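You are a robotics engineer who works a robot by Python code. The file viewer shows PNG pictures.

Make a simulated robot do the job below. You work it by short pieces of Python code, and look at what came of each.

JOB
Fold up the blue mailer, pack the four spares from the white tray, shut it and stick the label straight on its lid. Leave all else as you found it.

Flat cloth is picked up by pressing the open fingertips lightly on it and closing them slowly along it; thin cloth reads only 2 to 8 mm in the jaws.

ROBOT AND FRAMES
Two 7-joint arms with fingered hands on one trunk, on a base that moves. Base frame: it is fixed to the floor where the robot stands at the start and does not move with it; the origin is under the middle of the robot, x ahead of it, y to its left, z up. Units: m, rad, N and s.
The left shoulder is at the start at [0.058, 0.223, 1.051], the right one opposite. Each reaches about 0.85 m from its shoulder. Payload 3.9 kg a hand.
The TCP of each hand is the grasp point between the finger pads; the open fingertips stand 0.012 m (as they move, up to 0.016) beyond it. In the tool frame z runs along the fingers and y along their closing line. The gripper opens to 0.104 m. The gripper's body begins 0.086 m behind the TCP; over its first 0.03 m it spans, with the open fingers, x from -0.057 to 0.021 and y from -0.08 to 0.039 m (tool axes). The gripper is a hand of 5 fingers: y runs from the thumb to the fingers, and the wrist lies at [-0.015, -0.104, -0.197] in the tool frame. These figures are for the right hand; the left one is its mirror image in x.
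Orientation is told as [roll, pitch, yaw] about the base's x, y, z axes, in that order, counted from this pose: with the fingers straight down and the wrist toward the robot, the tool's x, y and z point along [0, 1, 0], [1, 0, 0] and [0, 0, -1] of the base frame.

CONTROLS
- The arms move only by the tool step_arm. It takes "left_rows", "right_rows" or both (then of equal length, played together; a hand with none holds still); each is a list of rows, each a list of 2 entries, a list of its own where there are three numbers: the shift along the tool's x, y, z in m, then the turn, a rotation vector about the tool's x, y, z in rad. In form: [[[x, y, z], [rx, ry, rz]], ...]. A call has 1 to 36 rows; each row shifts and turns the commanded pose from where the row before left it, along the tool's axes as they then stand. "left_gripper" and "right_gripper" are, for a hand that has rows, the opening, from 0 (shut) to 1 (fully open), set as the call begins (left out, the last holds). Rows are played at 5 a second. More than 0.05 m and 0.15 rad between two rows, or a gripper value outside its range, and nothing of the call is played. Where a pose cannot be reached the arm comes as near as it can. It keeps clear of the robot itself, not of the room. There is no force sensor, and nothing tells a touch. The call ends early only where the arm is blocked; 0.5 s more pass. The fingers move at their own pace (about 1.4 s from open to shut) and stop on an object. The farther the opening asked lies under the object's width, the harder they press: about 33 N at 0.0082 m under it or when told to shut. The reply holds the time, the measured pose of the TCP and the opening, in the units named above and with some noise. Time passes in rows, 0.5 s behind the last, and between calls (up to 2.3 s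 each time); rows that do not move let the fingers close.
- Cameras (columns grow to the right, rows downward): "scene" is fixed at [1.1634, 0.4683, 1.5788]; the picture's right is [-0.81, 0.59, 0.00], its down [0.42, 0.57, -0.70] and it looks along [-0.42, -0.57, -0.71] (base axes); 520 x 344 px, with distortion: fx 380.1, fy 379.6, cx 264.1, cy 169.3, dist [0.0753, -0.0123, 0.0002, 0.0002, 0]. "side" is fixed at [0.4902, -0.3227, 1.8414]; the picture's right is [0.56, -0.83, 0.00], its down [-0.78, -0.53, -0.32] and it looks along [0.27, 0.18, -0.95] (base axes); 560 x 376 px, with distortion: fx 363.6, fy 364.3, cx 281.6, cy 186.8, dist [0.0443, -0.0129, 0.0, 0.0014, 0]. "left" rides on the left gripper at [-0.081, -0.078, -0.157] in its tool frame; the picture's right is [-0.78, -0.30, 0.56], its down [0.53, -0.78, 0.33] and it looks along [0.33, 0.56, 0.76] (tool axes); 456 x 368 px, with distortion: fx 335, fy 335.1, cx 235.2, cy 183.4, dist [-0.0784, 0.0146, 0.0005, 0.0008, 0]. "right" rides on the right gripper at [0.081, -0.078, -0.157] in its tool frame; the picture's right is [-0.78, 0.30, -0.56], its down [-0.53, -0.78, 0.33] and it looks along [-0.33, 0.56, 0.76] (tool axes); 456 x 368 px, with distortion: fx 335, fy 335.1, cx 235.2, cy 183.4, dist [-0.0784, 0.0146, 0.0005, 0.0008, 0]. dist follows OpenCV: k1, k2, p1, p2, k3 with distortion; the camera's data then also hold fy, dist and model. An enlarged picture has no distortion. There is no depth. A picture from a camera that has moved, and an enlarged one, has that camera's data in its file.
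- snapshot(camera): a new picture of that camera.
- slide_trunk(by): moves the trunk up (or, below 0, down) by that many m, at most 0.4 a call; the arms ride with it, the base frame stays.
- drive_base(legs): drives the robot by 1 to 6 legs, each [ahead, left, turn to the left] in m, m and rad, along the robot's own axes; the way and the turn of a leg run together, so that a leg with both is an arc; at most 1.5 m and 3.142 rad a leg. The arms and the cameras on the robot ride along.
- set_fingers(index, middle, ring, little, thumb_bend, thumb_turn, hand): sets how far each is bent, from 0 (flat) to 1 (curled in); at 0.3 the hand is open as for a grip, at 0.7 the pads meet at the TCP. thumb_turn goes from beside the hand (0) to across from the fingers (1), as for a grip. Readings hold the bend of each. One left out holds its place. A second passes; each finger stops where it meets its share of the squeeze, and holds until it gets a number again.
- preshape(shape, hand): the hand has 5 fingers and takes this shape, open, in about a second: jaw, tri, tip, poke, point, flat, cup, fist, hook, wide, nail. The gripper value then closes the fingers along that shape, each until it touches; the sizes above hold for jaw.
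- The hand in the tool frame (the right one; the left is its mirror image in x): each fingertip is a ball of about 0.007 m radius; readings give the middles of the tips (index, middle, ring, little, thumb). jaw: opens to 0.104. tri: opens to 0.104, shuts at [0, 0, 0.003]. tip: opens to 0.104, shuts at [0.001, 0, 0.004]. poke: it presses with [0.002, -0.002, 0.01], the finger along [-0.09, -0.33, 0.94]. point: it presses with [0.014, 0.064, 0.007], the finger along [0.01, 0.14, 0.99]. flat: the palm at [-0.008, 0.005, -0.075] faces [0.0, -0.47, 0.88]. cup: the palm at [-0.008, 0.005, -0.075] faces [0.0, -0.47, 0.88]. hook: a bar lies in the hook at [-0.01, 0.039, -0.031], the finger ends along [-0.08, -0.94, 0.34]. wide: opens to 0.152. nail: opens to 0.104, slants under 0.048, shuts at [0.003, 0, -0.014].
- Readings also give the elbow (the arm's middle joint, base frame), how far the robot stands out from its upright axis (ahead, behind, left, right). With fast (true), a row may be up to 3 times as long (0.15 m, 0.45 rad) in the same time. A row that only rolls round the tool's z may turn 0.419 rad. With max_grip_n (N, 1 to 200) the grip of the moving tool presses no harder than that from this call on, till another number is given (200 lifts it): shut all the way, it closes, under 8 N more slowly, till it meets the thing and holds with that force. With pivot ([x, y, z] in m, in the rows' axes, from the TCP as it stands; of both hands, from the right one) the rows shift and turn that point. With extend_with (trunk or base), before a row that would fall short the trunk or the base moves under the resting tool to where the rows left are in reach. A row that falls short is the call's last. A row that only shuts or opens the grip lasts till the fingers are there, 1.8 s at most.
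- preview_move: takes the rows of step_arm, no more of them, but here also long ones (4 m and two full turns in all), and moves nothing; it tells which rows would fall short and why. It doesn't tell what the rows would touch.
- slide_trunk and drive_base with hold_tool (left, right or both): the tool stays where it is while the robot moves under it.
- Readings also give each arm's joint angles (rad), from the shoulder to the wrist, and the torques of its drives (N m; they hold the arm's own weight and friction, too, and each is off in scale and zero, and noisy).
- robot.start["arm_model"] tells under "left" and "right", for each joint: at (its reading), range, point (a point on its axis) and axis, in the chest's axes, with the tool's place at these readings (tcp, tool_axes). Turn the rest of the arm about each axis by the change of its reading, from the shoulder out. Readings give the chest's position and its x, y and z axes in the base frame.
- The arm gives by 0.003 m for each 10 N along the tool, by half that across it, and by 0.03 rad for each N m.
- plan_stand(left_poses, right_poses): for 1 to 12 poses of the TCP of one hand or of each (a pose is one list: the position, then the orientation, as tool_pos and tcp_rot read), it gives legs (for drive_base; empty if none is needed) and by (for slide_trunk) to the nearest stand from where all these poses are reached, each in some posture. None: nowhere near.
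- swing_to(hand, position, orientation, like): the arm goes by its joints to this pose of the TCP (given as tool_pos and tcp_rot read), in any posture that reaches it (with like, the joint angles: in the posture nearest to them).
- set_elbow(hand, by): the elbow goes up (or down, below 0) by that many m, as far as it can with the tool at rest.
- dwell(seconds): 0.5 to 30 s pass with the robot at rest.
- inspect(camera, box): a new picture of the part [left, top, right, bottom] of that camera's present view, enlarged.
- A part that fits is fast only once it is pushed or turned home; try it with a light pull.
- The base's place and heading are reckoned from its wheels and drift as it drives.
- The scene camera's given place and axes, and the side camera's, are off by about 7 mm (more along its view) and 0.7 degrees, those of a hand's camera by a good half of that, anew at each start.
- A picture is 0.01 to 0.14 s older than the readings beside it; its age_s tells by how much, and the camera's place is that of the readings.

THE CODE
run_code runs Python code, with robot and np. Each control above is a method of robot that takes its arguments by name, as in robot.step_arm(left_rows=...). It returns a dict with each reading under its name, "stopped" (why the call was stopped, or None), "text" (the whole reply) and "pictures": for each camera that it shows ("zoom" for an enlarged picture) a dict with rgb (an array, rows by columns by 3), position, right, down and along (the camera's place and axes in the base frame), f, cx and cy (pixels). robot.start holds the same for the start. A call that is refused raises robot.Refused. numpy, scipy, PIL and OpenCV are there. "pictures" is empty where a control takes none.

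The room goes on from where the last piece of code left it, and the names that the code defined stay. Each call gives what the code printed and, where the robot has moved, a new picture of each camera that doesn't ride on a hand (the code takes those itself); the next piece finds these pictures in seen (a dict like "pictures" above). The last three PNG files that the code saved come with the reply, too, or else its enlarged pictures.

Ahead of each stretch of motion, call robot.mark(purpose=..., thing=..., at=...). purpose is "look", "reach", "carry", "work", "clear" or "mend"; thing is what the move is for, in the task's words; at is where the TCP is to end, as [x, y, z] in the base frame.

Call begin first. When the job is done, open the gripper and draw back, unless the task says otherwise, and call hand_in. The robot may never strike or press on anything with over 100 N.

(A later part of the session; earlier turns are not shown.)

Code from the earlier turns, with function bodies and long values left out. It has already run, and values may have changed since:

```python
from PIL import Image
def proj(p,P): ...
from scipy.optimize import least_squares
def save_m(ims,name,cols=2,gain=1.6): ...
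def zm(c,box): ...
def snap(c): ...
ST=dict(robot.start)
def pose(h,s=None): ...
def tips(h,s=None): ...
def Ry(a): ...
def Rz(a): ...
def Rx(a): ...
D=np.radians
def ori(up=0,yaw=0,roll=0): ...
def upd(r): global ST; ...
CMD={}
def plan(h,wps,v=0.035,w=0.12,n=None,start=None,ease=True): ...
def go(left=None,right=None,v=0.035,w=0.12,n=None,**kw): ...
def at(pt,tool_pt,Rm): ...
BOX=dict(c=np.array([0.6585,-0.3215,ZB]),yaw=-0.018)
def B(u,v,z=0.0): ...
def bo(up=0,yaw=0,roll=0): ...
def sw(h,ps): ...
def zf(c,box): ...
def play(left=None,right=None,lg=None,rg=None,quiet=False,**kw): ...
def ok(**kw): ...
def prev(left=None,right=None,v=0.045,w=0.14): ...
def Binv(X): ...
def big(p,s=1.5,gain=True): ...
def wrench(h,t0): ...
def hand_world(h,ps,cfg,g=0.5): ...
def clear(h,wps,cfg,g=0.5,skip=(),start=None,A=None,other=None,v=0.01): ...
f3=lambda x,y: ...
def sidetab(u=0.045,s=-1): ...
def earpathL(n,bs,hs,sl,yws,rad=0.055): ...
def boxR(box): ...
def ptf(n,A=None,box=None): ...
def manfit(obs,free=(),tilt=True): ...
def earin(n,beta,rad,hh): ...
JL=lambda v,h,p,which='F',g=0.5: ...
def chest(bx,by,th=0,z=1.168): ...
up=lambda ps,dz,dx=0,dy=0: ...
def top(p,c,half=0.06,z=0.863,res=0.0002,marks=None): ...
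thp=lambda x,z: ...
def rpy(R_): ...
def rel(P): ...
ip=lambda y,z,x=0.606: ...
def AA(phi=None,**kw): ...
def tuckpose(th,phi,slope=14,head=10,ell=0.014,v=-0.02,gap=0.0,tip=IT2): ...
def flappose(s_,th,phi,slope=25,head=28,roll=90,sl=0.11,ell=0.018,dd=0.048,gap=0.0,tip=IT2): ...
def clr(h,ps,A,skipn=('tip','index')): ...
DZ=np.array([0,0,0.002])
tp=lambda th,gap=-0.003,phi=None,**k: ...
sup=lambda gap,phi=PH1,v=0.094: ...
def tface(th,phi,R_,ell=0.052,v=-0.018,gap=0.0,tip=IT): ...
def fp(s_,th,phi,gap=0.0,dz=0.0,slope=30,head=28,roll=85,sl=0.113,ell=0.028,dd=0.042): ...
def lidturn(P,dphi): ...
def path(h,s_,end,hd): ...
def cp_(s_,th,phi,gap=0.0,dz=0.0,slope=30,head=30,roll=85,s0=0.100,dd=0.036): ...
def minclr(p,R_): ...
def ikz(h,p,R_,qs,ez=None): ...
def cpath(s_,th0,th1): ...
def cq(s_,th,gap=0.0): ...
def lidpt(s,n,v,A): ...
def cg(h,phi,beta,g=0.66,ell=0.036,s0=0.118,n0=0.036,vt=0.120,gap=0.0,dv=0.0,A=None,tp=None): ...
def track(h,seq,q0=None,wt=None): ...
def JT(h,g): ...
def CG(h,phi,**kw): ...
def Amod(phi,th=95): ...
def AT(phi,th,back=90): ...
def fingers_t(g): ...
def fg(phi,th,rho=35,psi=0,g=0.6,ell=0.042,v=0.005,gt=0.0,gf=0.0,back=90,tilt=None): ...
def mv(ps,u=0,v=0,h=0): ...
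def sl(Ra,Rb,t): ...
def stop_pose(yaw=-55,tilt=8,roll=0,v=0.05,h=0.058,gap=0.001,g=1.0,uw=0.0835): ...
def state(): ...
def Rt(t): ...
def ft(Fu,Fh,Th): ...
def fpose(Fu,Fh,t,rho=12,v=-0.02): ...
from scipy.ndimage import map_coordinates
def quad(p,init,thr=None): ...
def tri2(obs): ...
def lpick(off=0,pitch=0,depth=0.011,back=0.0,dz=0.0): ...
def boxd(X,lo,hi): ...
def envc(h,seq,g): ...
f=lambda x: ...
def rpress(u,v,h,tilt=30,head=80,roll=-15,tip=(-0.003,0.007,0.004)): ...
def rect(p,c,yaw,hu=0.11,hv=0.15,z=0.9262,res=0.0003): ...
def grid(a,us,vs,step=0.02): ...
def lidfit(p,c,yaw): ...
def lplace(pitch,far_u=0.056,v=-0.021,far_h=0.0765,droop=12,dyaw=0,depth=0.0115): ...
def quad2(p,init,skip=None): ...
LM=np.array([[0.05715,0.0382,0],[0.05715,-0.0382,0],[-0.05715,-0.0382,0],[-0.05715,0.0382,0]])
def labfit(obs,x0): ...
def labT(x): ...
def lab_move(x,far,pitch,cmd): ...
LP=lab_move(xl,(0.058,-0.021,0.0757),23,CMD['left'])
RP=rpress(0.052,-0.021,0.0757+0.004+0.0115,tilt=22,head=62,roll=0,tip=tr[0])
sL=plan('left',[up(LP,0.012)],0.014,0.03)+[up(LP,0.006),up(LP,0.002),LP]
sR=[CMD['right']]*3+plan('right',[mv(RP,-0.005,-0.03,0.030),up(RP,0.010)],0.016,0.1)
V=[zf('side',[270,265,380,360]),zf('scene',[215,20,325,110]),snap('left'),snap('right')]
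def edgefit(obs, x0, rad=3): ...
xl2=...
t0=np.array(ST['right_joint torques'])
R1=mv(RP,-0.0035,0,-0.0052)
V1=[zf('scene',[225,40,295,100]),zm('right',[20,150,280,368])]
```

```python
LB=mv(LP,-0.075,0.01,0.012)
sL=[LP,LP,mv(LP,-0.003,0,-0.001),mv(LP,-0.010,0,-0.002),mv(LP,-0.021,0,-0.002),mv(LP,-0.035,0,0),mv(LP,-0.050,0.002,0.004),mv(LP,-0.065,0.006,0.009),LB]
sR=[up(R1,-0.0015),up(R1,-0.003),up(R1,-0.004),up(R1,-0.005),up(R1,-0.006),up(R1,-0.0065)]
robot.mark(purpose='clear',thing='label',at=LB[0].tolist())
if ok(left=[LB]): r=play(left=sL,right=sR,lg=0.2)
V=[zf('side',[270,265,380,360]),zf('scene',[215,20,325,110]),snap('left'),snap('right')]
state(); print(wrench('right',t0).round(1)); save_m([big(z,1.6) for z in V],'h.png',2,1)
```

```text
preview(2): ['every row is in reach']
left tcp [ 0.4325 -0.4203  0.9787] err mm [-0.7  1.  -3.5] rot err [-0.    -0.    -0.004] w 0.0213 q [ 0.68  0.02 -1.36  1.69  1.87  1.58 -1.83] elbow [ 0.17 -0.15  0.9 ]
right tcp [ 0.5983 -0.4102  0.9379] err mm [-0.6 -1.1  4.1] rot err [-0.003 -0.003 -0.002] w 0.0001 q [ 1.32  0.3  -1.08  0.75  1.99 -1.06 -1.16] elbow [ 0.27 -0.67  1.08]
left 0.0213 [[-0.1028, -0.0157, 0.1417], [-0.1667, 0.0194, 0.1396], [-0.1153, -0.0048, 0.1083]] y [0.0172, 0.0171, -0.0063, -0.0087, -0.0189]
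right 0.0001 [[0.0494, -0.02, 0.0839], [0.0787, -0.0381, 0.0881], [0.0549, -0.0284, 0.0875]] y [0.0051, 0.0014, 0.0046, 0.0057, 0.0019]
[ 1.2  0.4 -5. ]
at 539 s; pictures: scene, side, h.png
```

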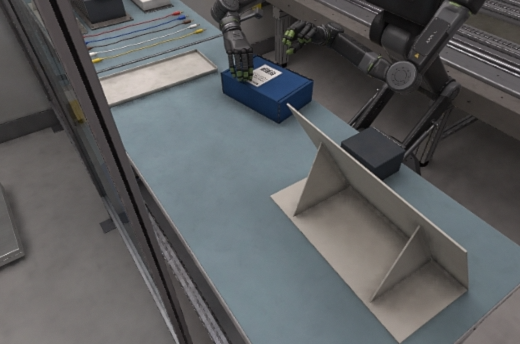

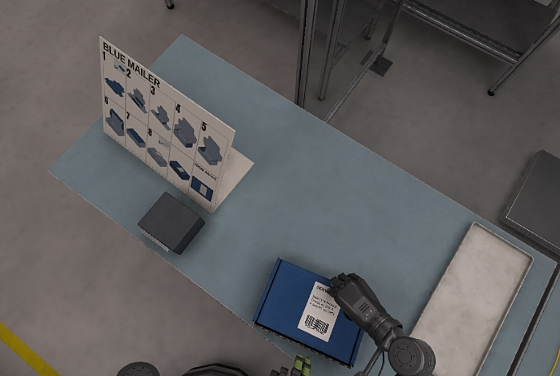

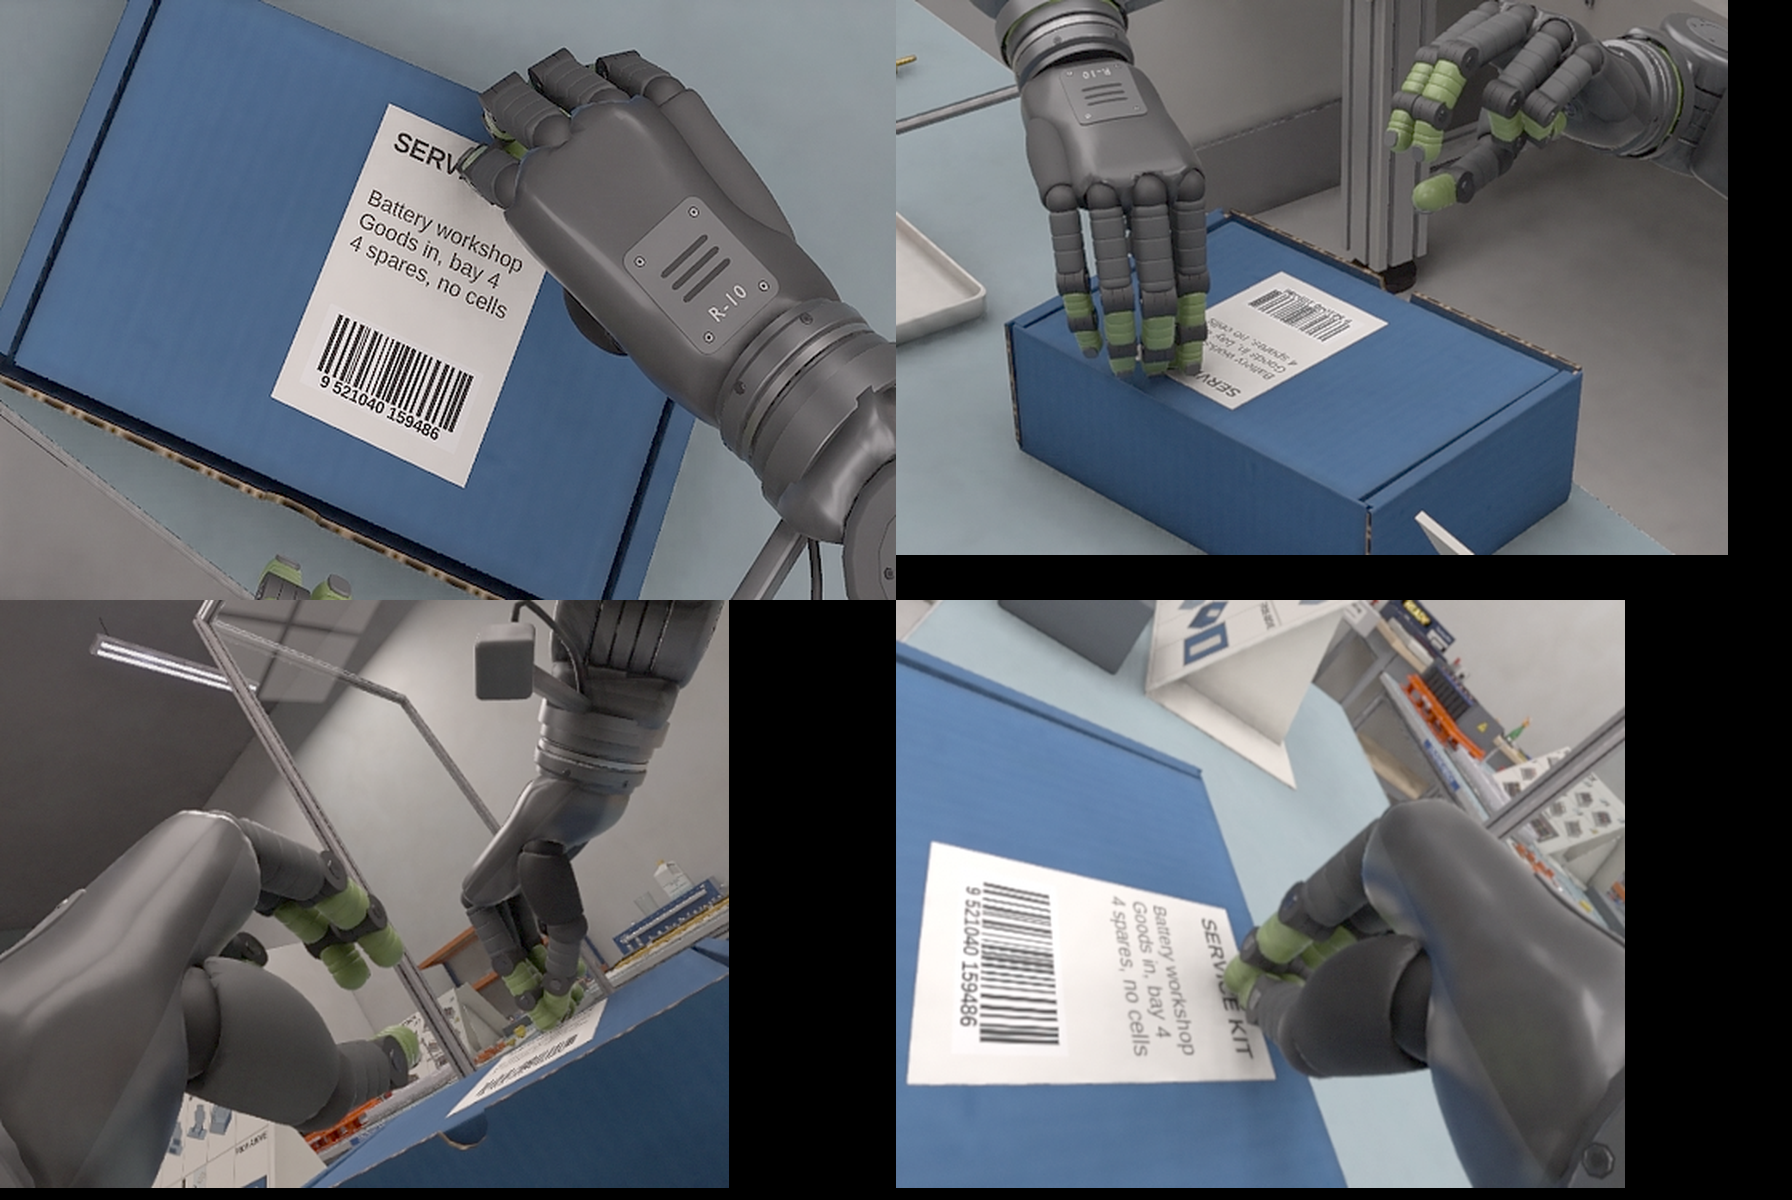

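```python
xl4=edgefit([(V[0],[(0,0.05,0.3),(1,0.4,0.95),(2,0.03,0.97),(3,0.05,0.95)]),(V[1],[(0,0.05,0.3),(1,0.65,0.95),(2,0.05,0.97),(3,0.05,0.95)])],[0.001,-0.021,0.0745,0,D(-1.5),0])
zs=zf('side',[245,252,385,372]); o1,i1=lidfit(zs,BOX['c'],BOX['yaw']); print(o1); Image.fromarray(i1).save('h.png')
```

```text
label c [ 0.0015 -0.0199  0.0745] yaw,pitch,roll [-1.35 -1.01  0.01] res med 0.07
[[0.0595, 0.017, 0.0755], [0.0577, -0.0594, 0.0755], [-0.0566, -0.0567, 0.0735], [-0.0548, 0.0197, 0.0735]]
{'L': (np.float64(0.14), np.float64(0.113)), 'R': (np.float64(1.7), np.float64(-0.1142)), 'back': (np.float64(0.65), np.float64(0.0766))}
at 539 s; pictures: h.png
```

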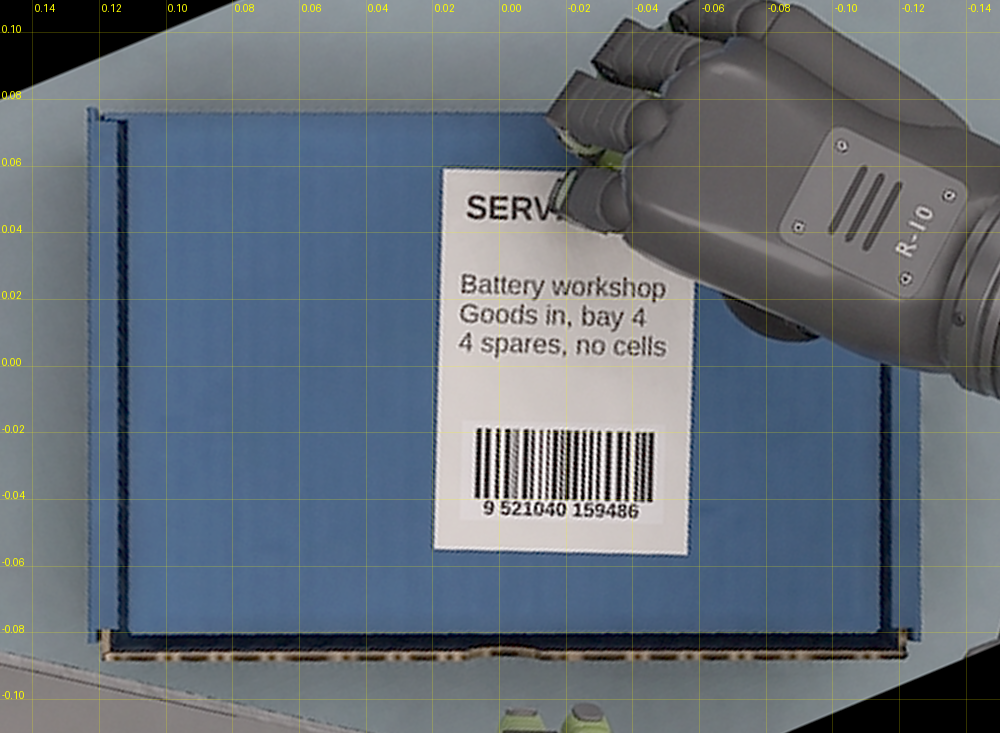

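```python
cr=CMD['right']; cl=CMD['left']
LH=(np.array([0.36,-0.10,1.03]),Rz(D(0))@ori(62,0))
RH=(B(-0.075,-0.055,0.112)+DZ,bo(0,22))
sR=[up(cr,-0.002),up(cr,-0.004),up(cr,-0.005),up(cr,-0.005),up(cr,-0.005),up(cr,-0.005),up(cr,-0.001),up(cr,0.007)]
sR+=plan('right',[(cr[0]+[-0.012,-0.003,0.028],sl(cr[1],RH[1],0.12)),RH],0.02,0.1,start=sR[-1])
sL=plan('left',[(cl[0]+[-0.04,0.07,0.025],sl(cl[1],LH[1],0.25)),LH],0.03,0.1); sL+=[sL[-1]]*(len(sR)-len(sL))
dm=[]
for a,b in zip(sL,sR):
    X,rr,Nn=hand_world('left',a,'jaw',1.0); Y,r2,N2=hand_world('right',b,'jaw',0.0); dm.append((np.linalg.norm(X[:,None]-Y[None],axis=2)-rr[:,None]-r2[None]).min())
print(len(sR),np.round(dm,2),envc('left',sL,1.0),clear('left',[sL[4],LH],'jaw',g=0.7),sw('left',LH),sw('right',RH))
print(prev(left=sL[1::2],right=sR[1::2])['text'][:200])
```

```text
18 [0.07 0.09 0.12 0.15 0.18 0.21 0.23 0.25 0.26 0.28 0.3  0.32 0.33 0.32
 0.3  0.29 0.28 0.27] {'disp': (0.134, 'thumb', 12), 'label': (0.13, 'thumb', 17), 'bench': (0.074, 'thumb', 0)} {} 0.21677341129758917 0.4364898244991703
preview(10): ['left hand would fall short: row 7, 8, 9, 10 (row 7: joint 4 at its end (1 is at the shoulder); short by 0.016 m and 0.017 rad; the last pose is in reach with the trunk moved by 0.05 m; with extend_with the robot looks for a place from which the rows are in reach)']
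left hand would fall short: row 7, 8, 9, 10 (row 7: joint 4 at its end (1 is at the shoulder); short by 0.016 m and 0.017 rad; the last pose is in reach with the trunk moved by 0.05 m; with extend_wit
at 539 s; pictures: scene, side
```

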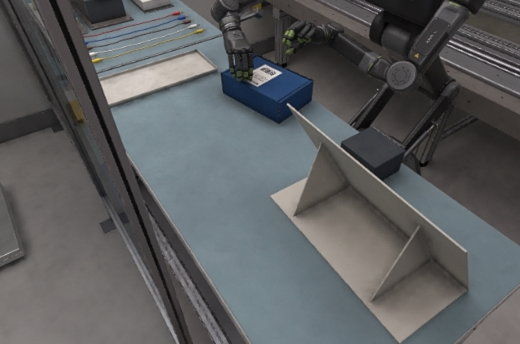

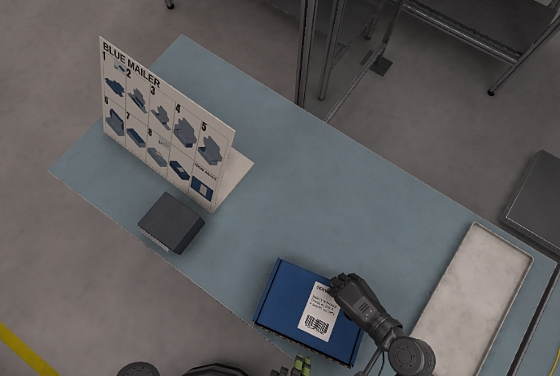

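```python
LH=(np.array([0.44,-0.14,1.02]),Rz(D(0))@ori(75,0))
sL=plan('left',[(cl[0]+[-0.018,0.07,0.022],sl(cl[1],LH[1],0.25)),LH],0.028,0.1)
print(envc('left',sL,1.0),clear('left',[sL[3],LH],'jaw',g=1.0),sw('left',LH))
robot.mark(purpose='work',thing='label',at=RH[0].tolist())
if ok(left=sL[1::2]+[LH],right=sR[1::2]):
    r=play(left=sL,right=sR,lg=1.0)
    if not r['bad']:
        c_=CMD['right']; upd(robot.preshape(shape='flat',hand='right')); CMD['right']=c_
p,Rm=pose('right'); FT=(tips('right')-p)@Rm; print(FT.round(4).tolist()); print([Binv(t-DZ).round(4).tolist() for t in tips('right')])
V=[zf('side',[245,252,385,372]),zf('scene',[205,10,345,120]),snap('left'),snap('right')]
save_m([big(z,1.6) for z in V],'h.png',2,1)
```

```text
{'disp': (0.109, 'thumb', 11), 'label': (0.129, 'thumb', 11), 'bench': (0.074, 'thumb', 0)} {} 0.3155138125346899
preview(8): ['every row is in reach']
left tcp [ 0.4411 -0.1405  1.0195] err mm [ 1.1 -0.5 -0.5] rot err [-0.001 -0.     0.002] w 0.0962 q [ 0.64  1.05 -1.21  2.22  2.01  1.23 -1.28] elbow [0.08 0.14 1.02]
right tcp [ 0.4805 -0.4614  0.9644] err mm [ 1.5 -0.2  0.9] rot err [-0.007 -0.002 -0.004] w 0.0001 q [ 1.58  0.7  -1.52  1.75  1.22 -1.03  0.54] elbow [ 0.23 -0.78  1.16]
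[[0.0123, 0.0894, -0.0182], [-0.0104, 0.104, -0.0168], [-0.0319, 0.0928, -0.019], [-0.0575, 0.0687, -0.0306], [0.0436, 0.053, -0.0462]]
[[0.005, -0.011, 0.1307], [0.0269, -0.0267, 0.1295], [0.0245, -0.0508, 0.1318], [0.0116, -0.0834, 0.1437], [-0.0405, 0.0048, 0.1586]]
at 545 s; pictures: scene, side, h.png
```

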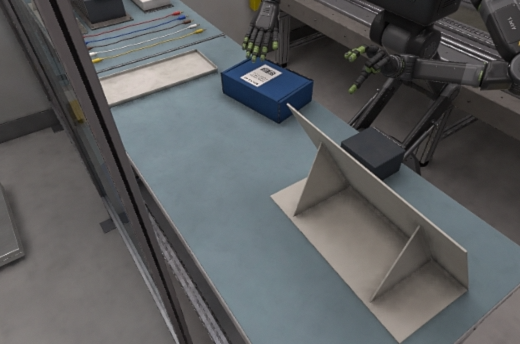

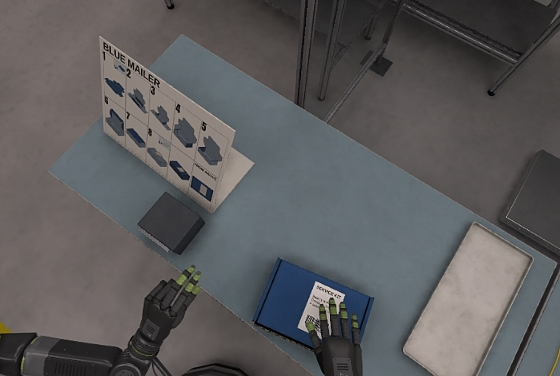

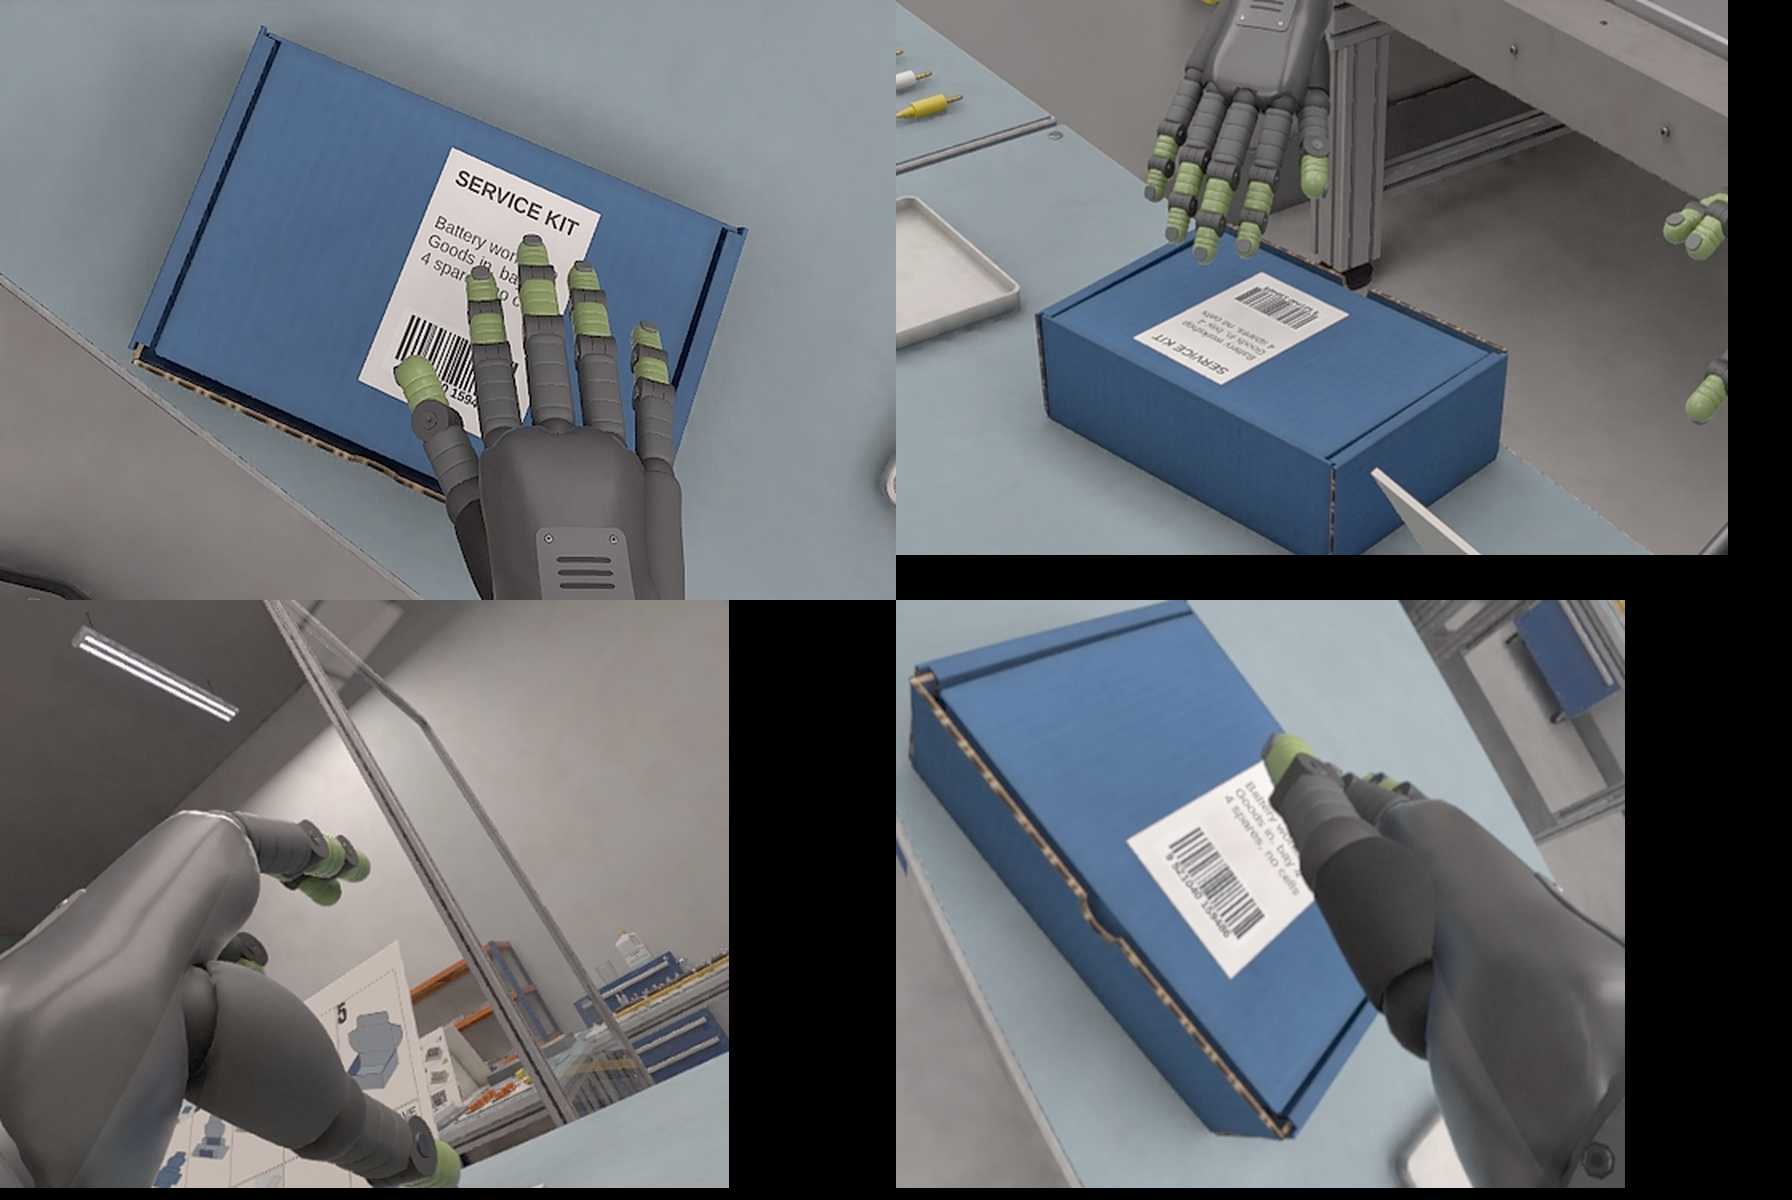

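```python
def flatp(u,h,v=-0.020): return at(B(u,v,h)+DZ,FT[1],bo(5,12))
t0=np.array(ST['right_joint torques'])
s1=plan('right',[flatp(0.010,0.092)],0.014,0.06)+[flatp(0.010,0.084),flatp(0.010,0.077),flatp(0.010,0.072),flatp(0.010,0.070),flatp(0.010,0.070),flatp(0.010,0.070)]
robot.mark(purpose='work',thing='label',at=s1[-1][0].tolist())
if ok(right=s1[::3]): r=play(right=s1)
p,Rm=pose('right'); print([Binv(t-DZ).round(4).tolist() for t in tips('right')],((tips('right')-p)@Rm)[:,2].round(4),wrench('right',t0).round(1))
Va=zf('scene',[215,20,325,110])
s2=[flatp(0.010,0.078),flatp(0.007,0.088),flatp(-0.005,0.094),flatp(-0.020,0.094),flatp(-0.029,0.088),flatp(-0.031,0.080),flatp(-0.031,0.074),flatp(-0.031,0.070),flatp(-0.031,0.069),flatp(-0.031,0.069),flatp(-0.031,0.069)]
robot.mark(purpose='work',thing='label',at=s2[-1][0].tolist())
if not r['bad']: r=play(right=s2)
p,Rm=pose('right'); print([Binv(t-DZ).round(4).tolist() for t in tips('right')],((tips('right')-p)@Rm)[:,2].round(4),wrench('right',t0).round(1))
V=[zf('side',[245,252,385,372]),zf('scene',[215,20,325,110]),Va,snap('right')]
save_m([big(z,1.6) for z in V],'h.png',2,1)
```

```text
preview(2): ['every row is in reach']
right tcp [ 0.4569 -0.4412  0.8986] err mm [-0.6 -0.1  2.9] rot err [ 0.003 -0.014 -0.002] w 0.0001 q [ 1.43  0.69 -1.58  1.91  0.77 -1.01  1.01] elbow [ 0.23 -0.78  1.11]
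[[-0.0041, -0.001, 0.0807], [0.0119, -0.0196, 0.0805], [0.0073, -0.0427, 0.0803], [-0.0103, -0.0698, 0.092], [-0.0509, 0.0202, 0.0991]] [-0.0241 -0.0226 -0.0233 -0.0372 -0.0467] [-0.9  0.5 -5.1]
right tcp [ 0.4167 -0.4502  0.8984] err mm [-0.6 -0.9  3.7] rot err [ 0.004 -0.017 -0.001] w 0.0961 q [ 1.41  0.76 -1.6   2.07  0.71 -1.07  1.09] elbow [ 0.21 -0.79  1.11]
[[-0.0454, -0.0018, 0.0809], [-0.0302, -0.0211, 0.079], [-0.034, -0.0434, 0.0805], [-0.0517, -0.0706, 0.0921], [-0.0924, 0.0194, 0.0991]] [-0.0241 -0.021  -0.0233 -0.0372 -0.0467] [-1.3  0.9 -8.5]
at 552 s; pictures: scene, side, h.png
```

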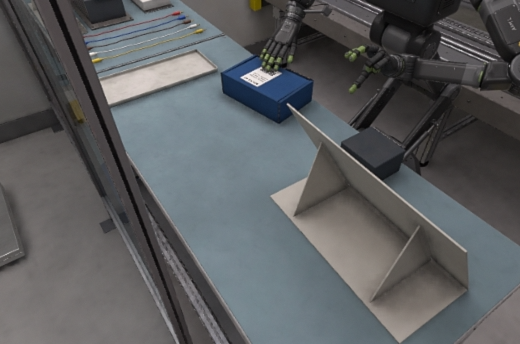

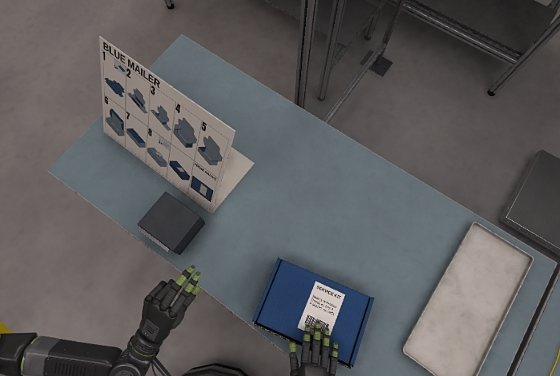

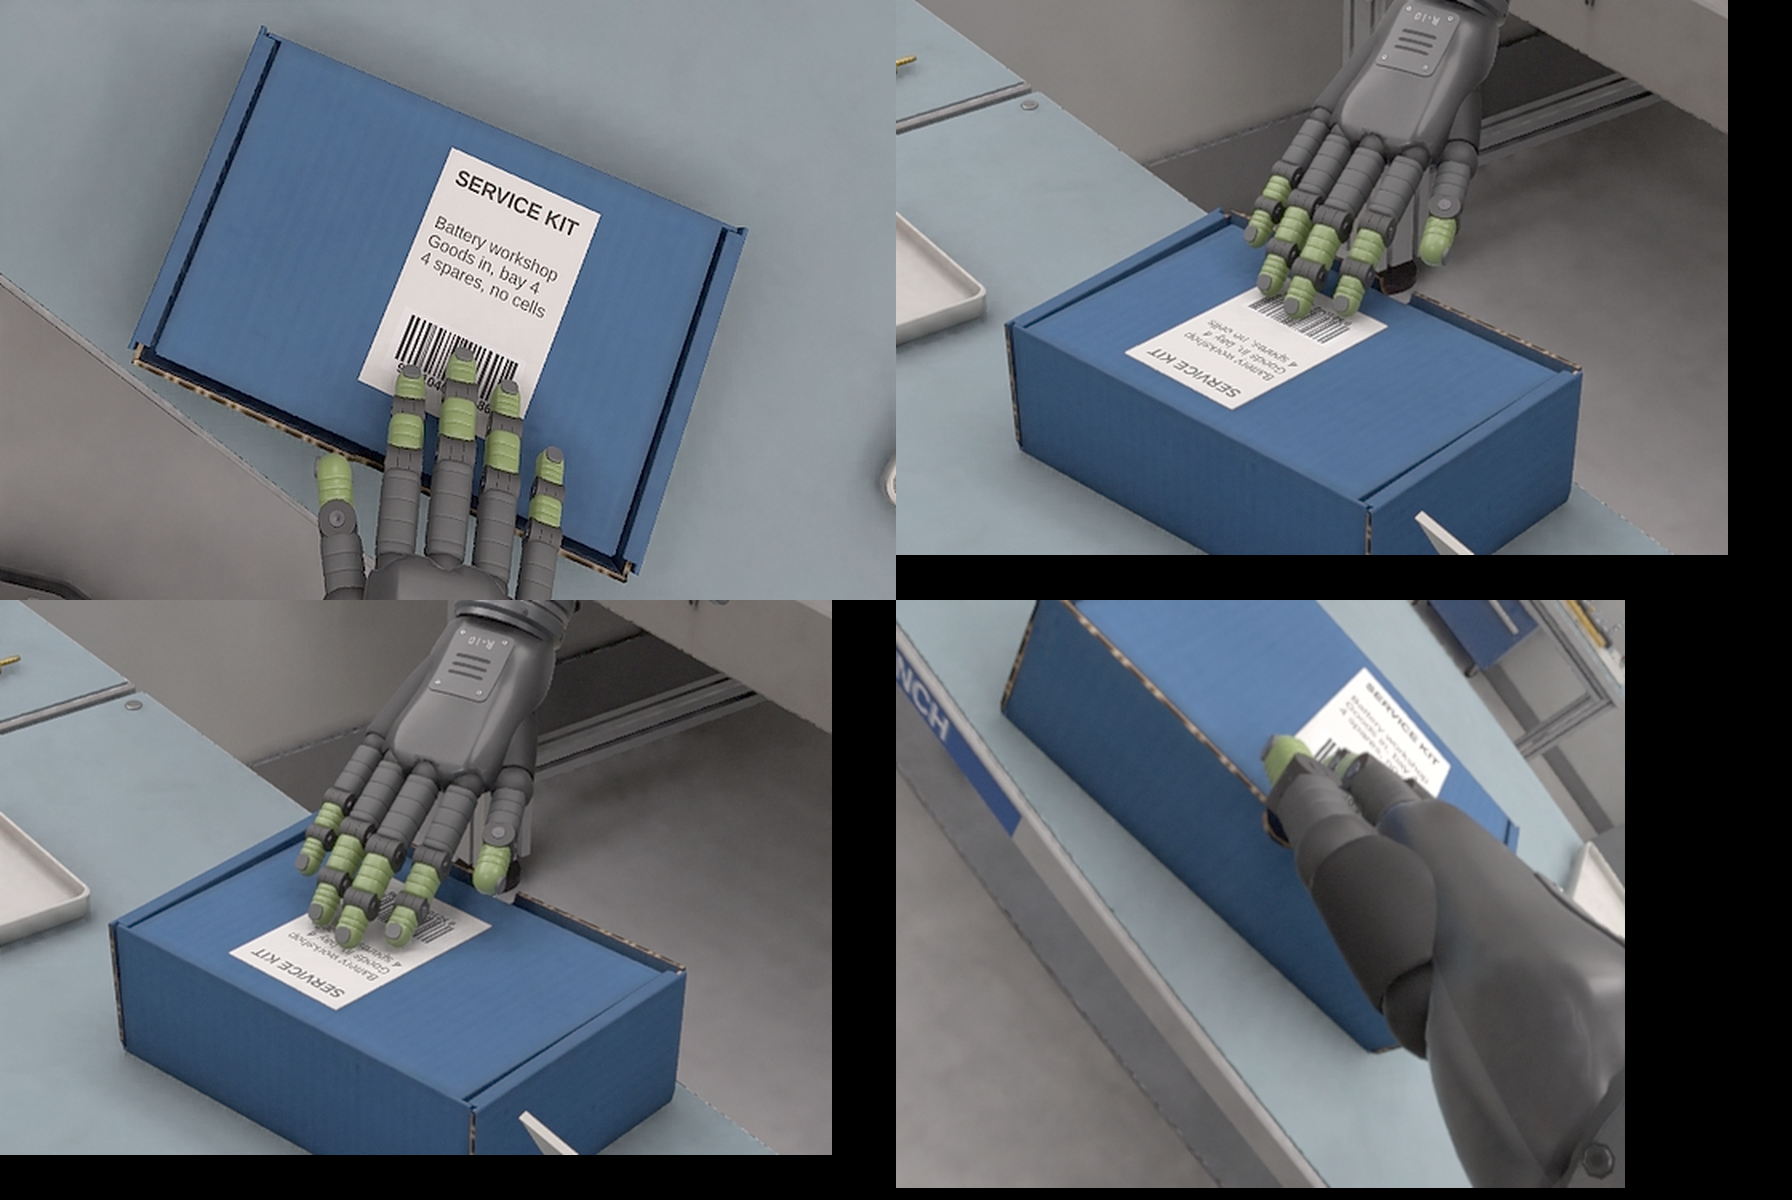

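```python
s3=[flatp(-0.031,0.066),flatp(-0.031,0.063),flatp(-0.031,0.063),flatp(-0.031,0.063),flatp(-0.031,0.063),flatp(-0.031,0.068),flatp(-0.030,0.073),flatp(-0.027,0.074),flatp(-0.023,0.074),flatp(-0.020,0.074),flatp(-0.019,0.076),flatp(-0.019,0.084),flatp(-0.021,0.096),flatp(-0.025,0.106)]
robot.mark(purpose='work',thing='label',at=s3[-4][0].tolist())
r=play(right=s3)
zs=zf('side',[245,252,385,372]); zc=zf('scene',[215,20,325,110]); o1,i1=lidfit(zs,BOX['c'],BOX['yaw']); print(o1)
xl5=edgefit([(zs,[(0,0.05,0.95),(1,0.05,0.55),(3,0.3,0.95)]),(zc,[(0,0.05,0.95),(1,0.05,0.4),(3,0.05,0.95)])],xl4+[0.006,0,0,0,0,0],rad=5)
save_m([i1,big(zc,1.8)],'h.png',2,1)
```

```text
right tcp [ 0.423  -0.4497  0.9328] err mm [-0.2 -1.6  1.1] rot err [-0.001 -0.003 -0.002] w 0.0961 q [ 1.5   0.76 -1.57  2.06  0.83 -1.11  1.04] elbow [ 0.21 -0.8   1.13]
{'L': (np.float64(0.18), np.float64(0.1129)), 'R': (np.float64(-0.05), np.float64(-0.1155)), 'back': (np.float64(0.12), np.float64(0.0763))}
label c [ 0.0016 -0.0199  0.0736] yaw,pitch,roll [-1.33 -1.82  0.14] res med 0.1
[[0.0596, 0.017, 0.0755], [0.0578, -0.0594, 0.0753], [-0.0564, -0.0568, 0.0717], [-0.0547, 0.0196, 0.0719]]
at 556 s; pictures: scene, side, h.png
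```

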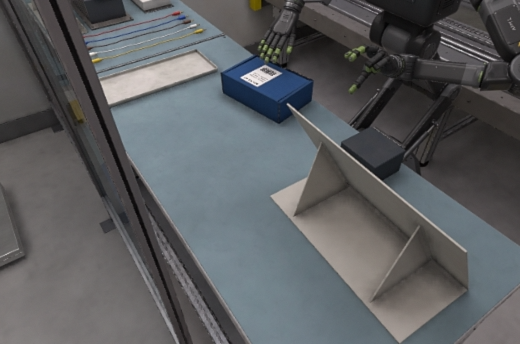

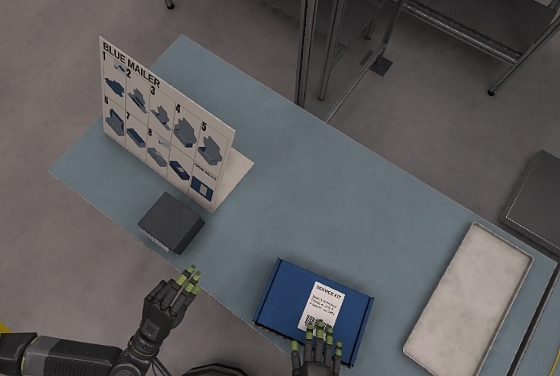

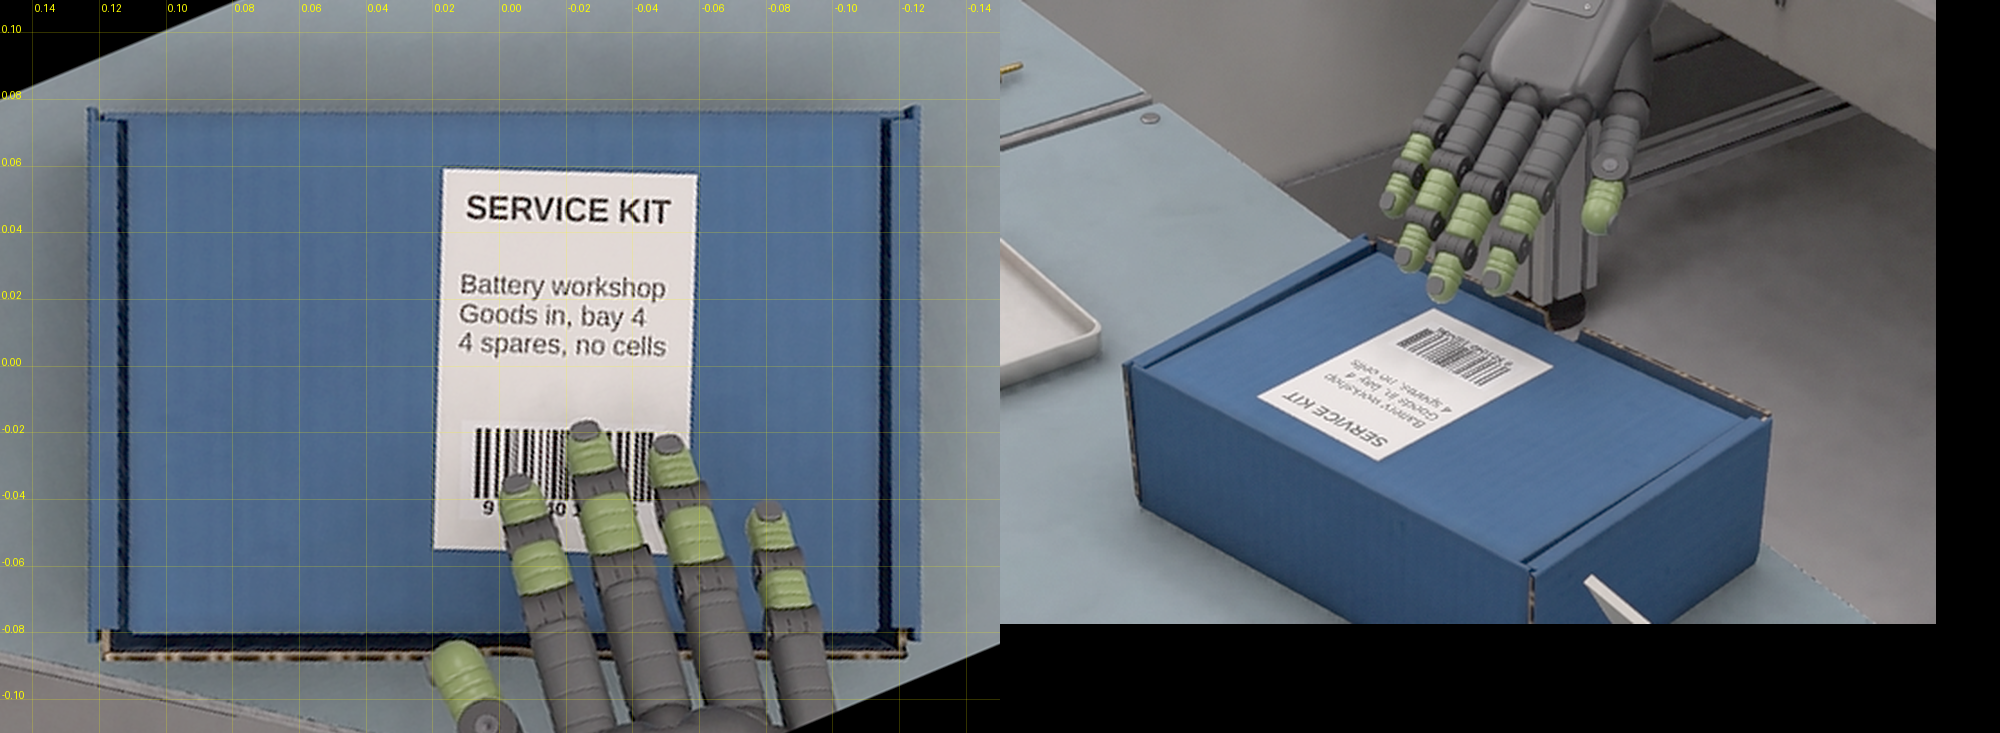

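```python
cr=CMD['right']; RH=(np.array([0.37,-0.60,1.04]),bo(12,0))
robot.mark(purpose='clear',thing='blue mailer',at=RH[0].tolist())
WR=[(cr[0]+[-0.015,-0.03,0.045],sl(cr[1],RH[1],0.3)),RH]
if ok(right=WR): r=go(right=WR,v=0.03,rg=1.0,max_grip_n=200)
zs=zf('side',[245,252,385,372]); zc=zf('scene',[210,40,325,135]); o1,i1=lidfit(zs,BOX['c'],BOX['yaw']); print(o1)
xl6=edgefit([(zs,[(i,0.05,0.95) for i in range(4)]),(zc,[(i,0.05,0.95) for i in range(4)])],xl5)
a=snap('side'); b=snap('scene'); s0=robot.start['pictures']
save_m([big(zs,1.5),big(zc,1.6)],'h.png',2,1)
save_m([big(s0['side'],1.6),big(s0['scene'],1.6),big(a,1.6),big(b,1.6)],'a.png',2,1)
```

```text
preview(6): ['every row is in reach']
right tcp [ 0.3687 -0.6007  1.0399] err mm [-1.3 -0.7 -0.1] rot err [ 0.001 -0.003 -0.001] w 0.0961 q [ 1.63  1.31 -1.4   2.37  1.03 -1.15  0.96] elbow [ 0.07 -0.89  1.17]
{'L': (np.float64(0.18), np.float64(0.1129)), 'R': (np.float64(-0.17), np.float64(-0.1155)), 'back': (np.float64(0.11), np.float64(0.0763))}
label c [ 0.0015 -0.0199  0.0738] yaw,pitch,roll [-1.35 -1.66 -0.05] res med 0.09
[[0.0596, 0.017, 0.0754], [0.0577, -0.0594, 0.0754], [-0.0565, -0.0567, 0.0721], [-0.0547, 0.0197, 0.0721]]
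at 561 s; pictures: scene, side, h.png, a.png
```

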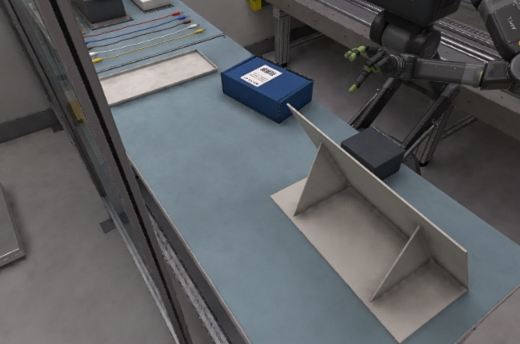

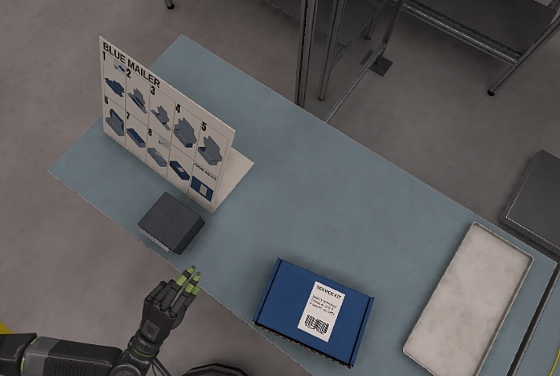

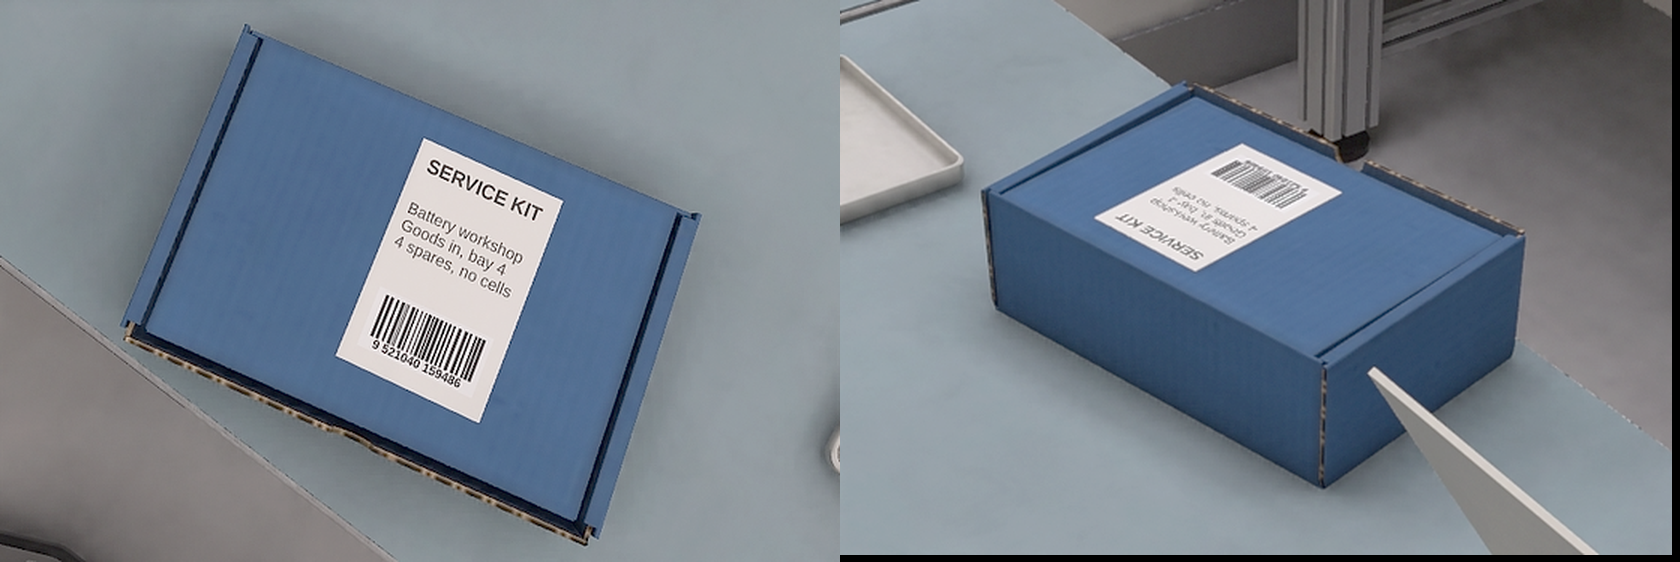

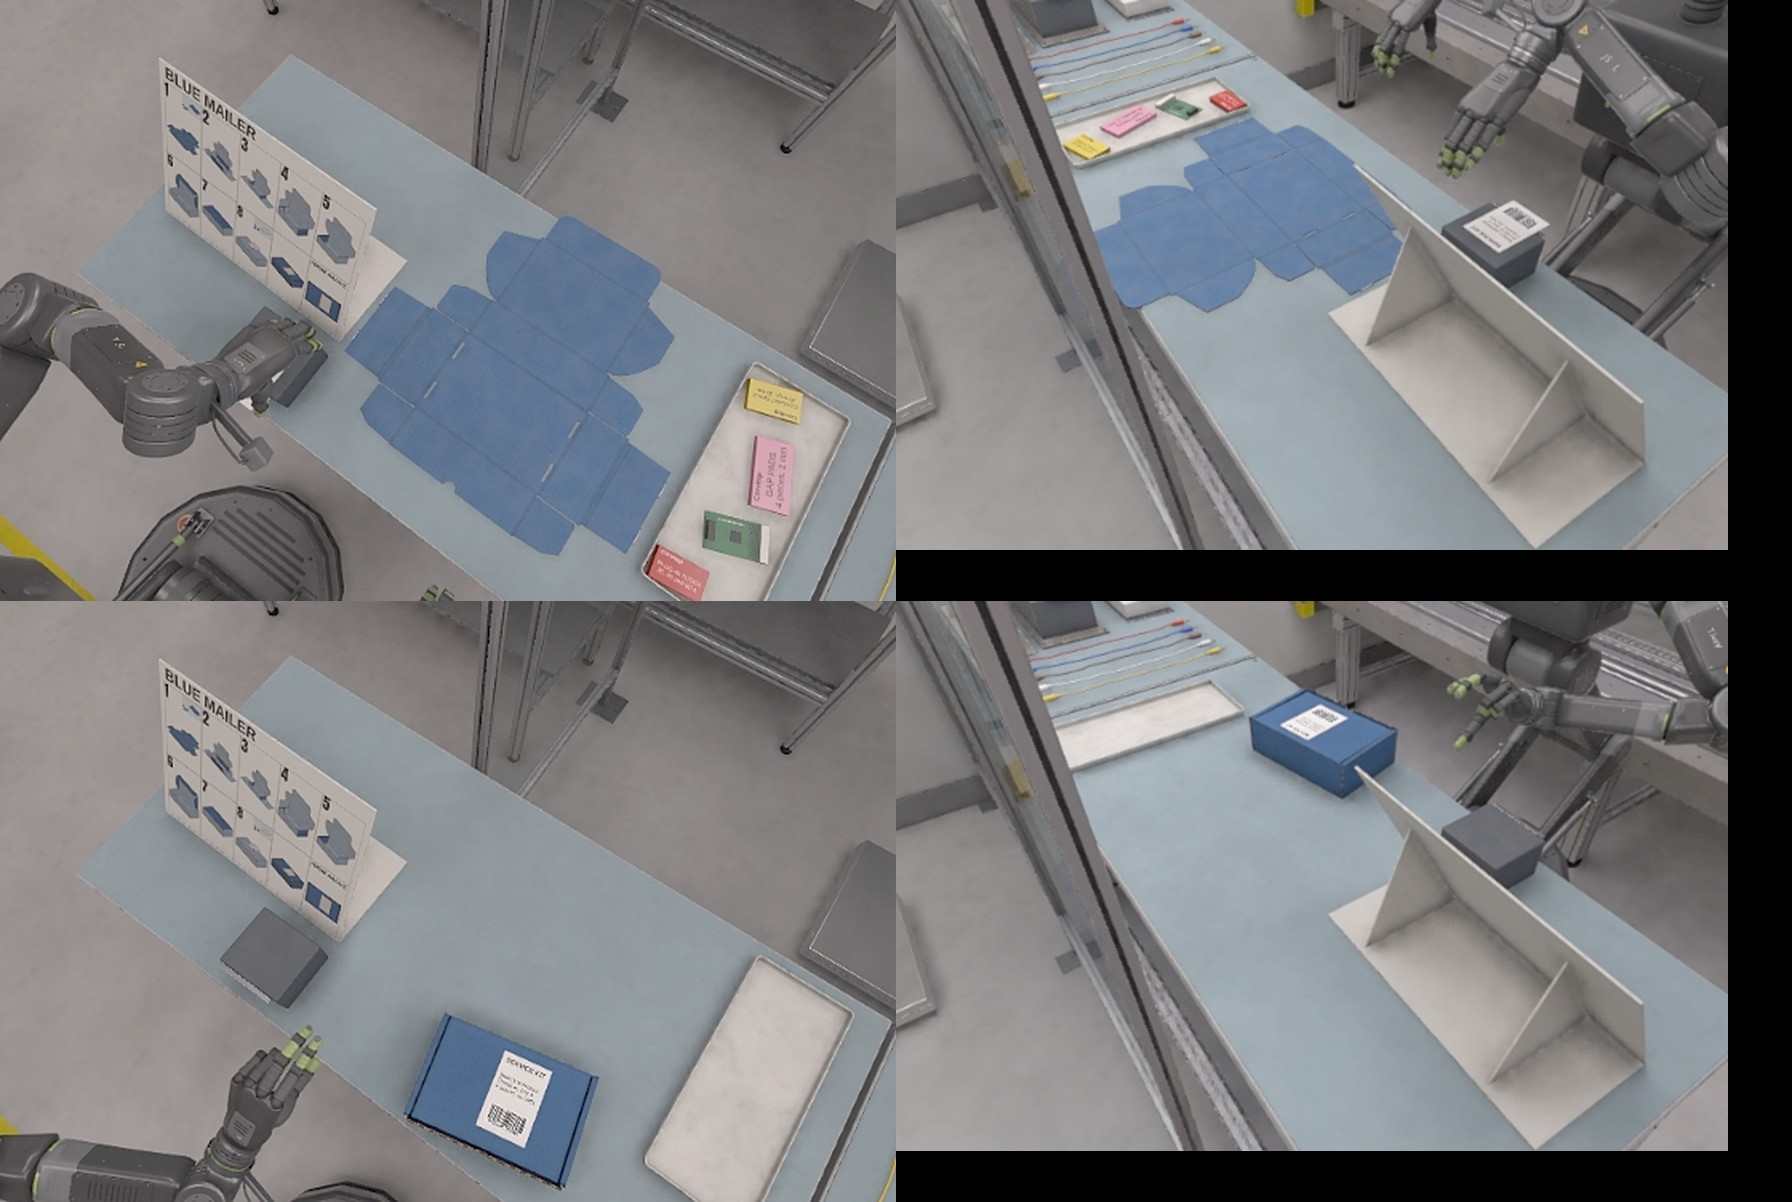

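```python
upd(robot.dwell(seconds=5))
zs=zf('side',[245,252,385,372]); zc=zf('scene',[210,40,325,135])
xl7=edgefit([(zs,[(i,0.05,0.95) for i in range(4)]),(zc,[(i,0.05,0.95) for i in range(4)])],xl6); state()
```

```text
label c [ 0.0015 -0.0199  0.0738] yaw,pitch,roll [-1.36 -1.66 -0.05] res med 0.09
[[0.0596, 0.017, 0.0754], [0.0577, -0.0594, 0.0754], [-0.0565, -0.0567, 0.0721], [-0.0547, 0.0197, 0.0721]]
left 0.0963 [[-0.0353, 0.2539, 0.2254], [-0.0987, 0.3016, 0.1764], [-0.064, 0.2691, 0.11]] y [0.0595, 0.0588, -0.0063, -0.0093, -0.06]
right 0.0961 [[-0.1224, -0.1581, 0.2332], [-0.1199, -0.2021, 0.2314], [-0.1656, -0.1284, 0.2459]] y [0.0959, 0.1062, 0.0981, 0.0767, 0.0564]
at 568 s; pictures: scene, side, 1511_zoom.png, 1512_zoom.png
```

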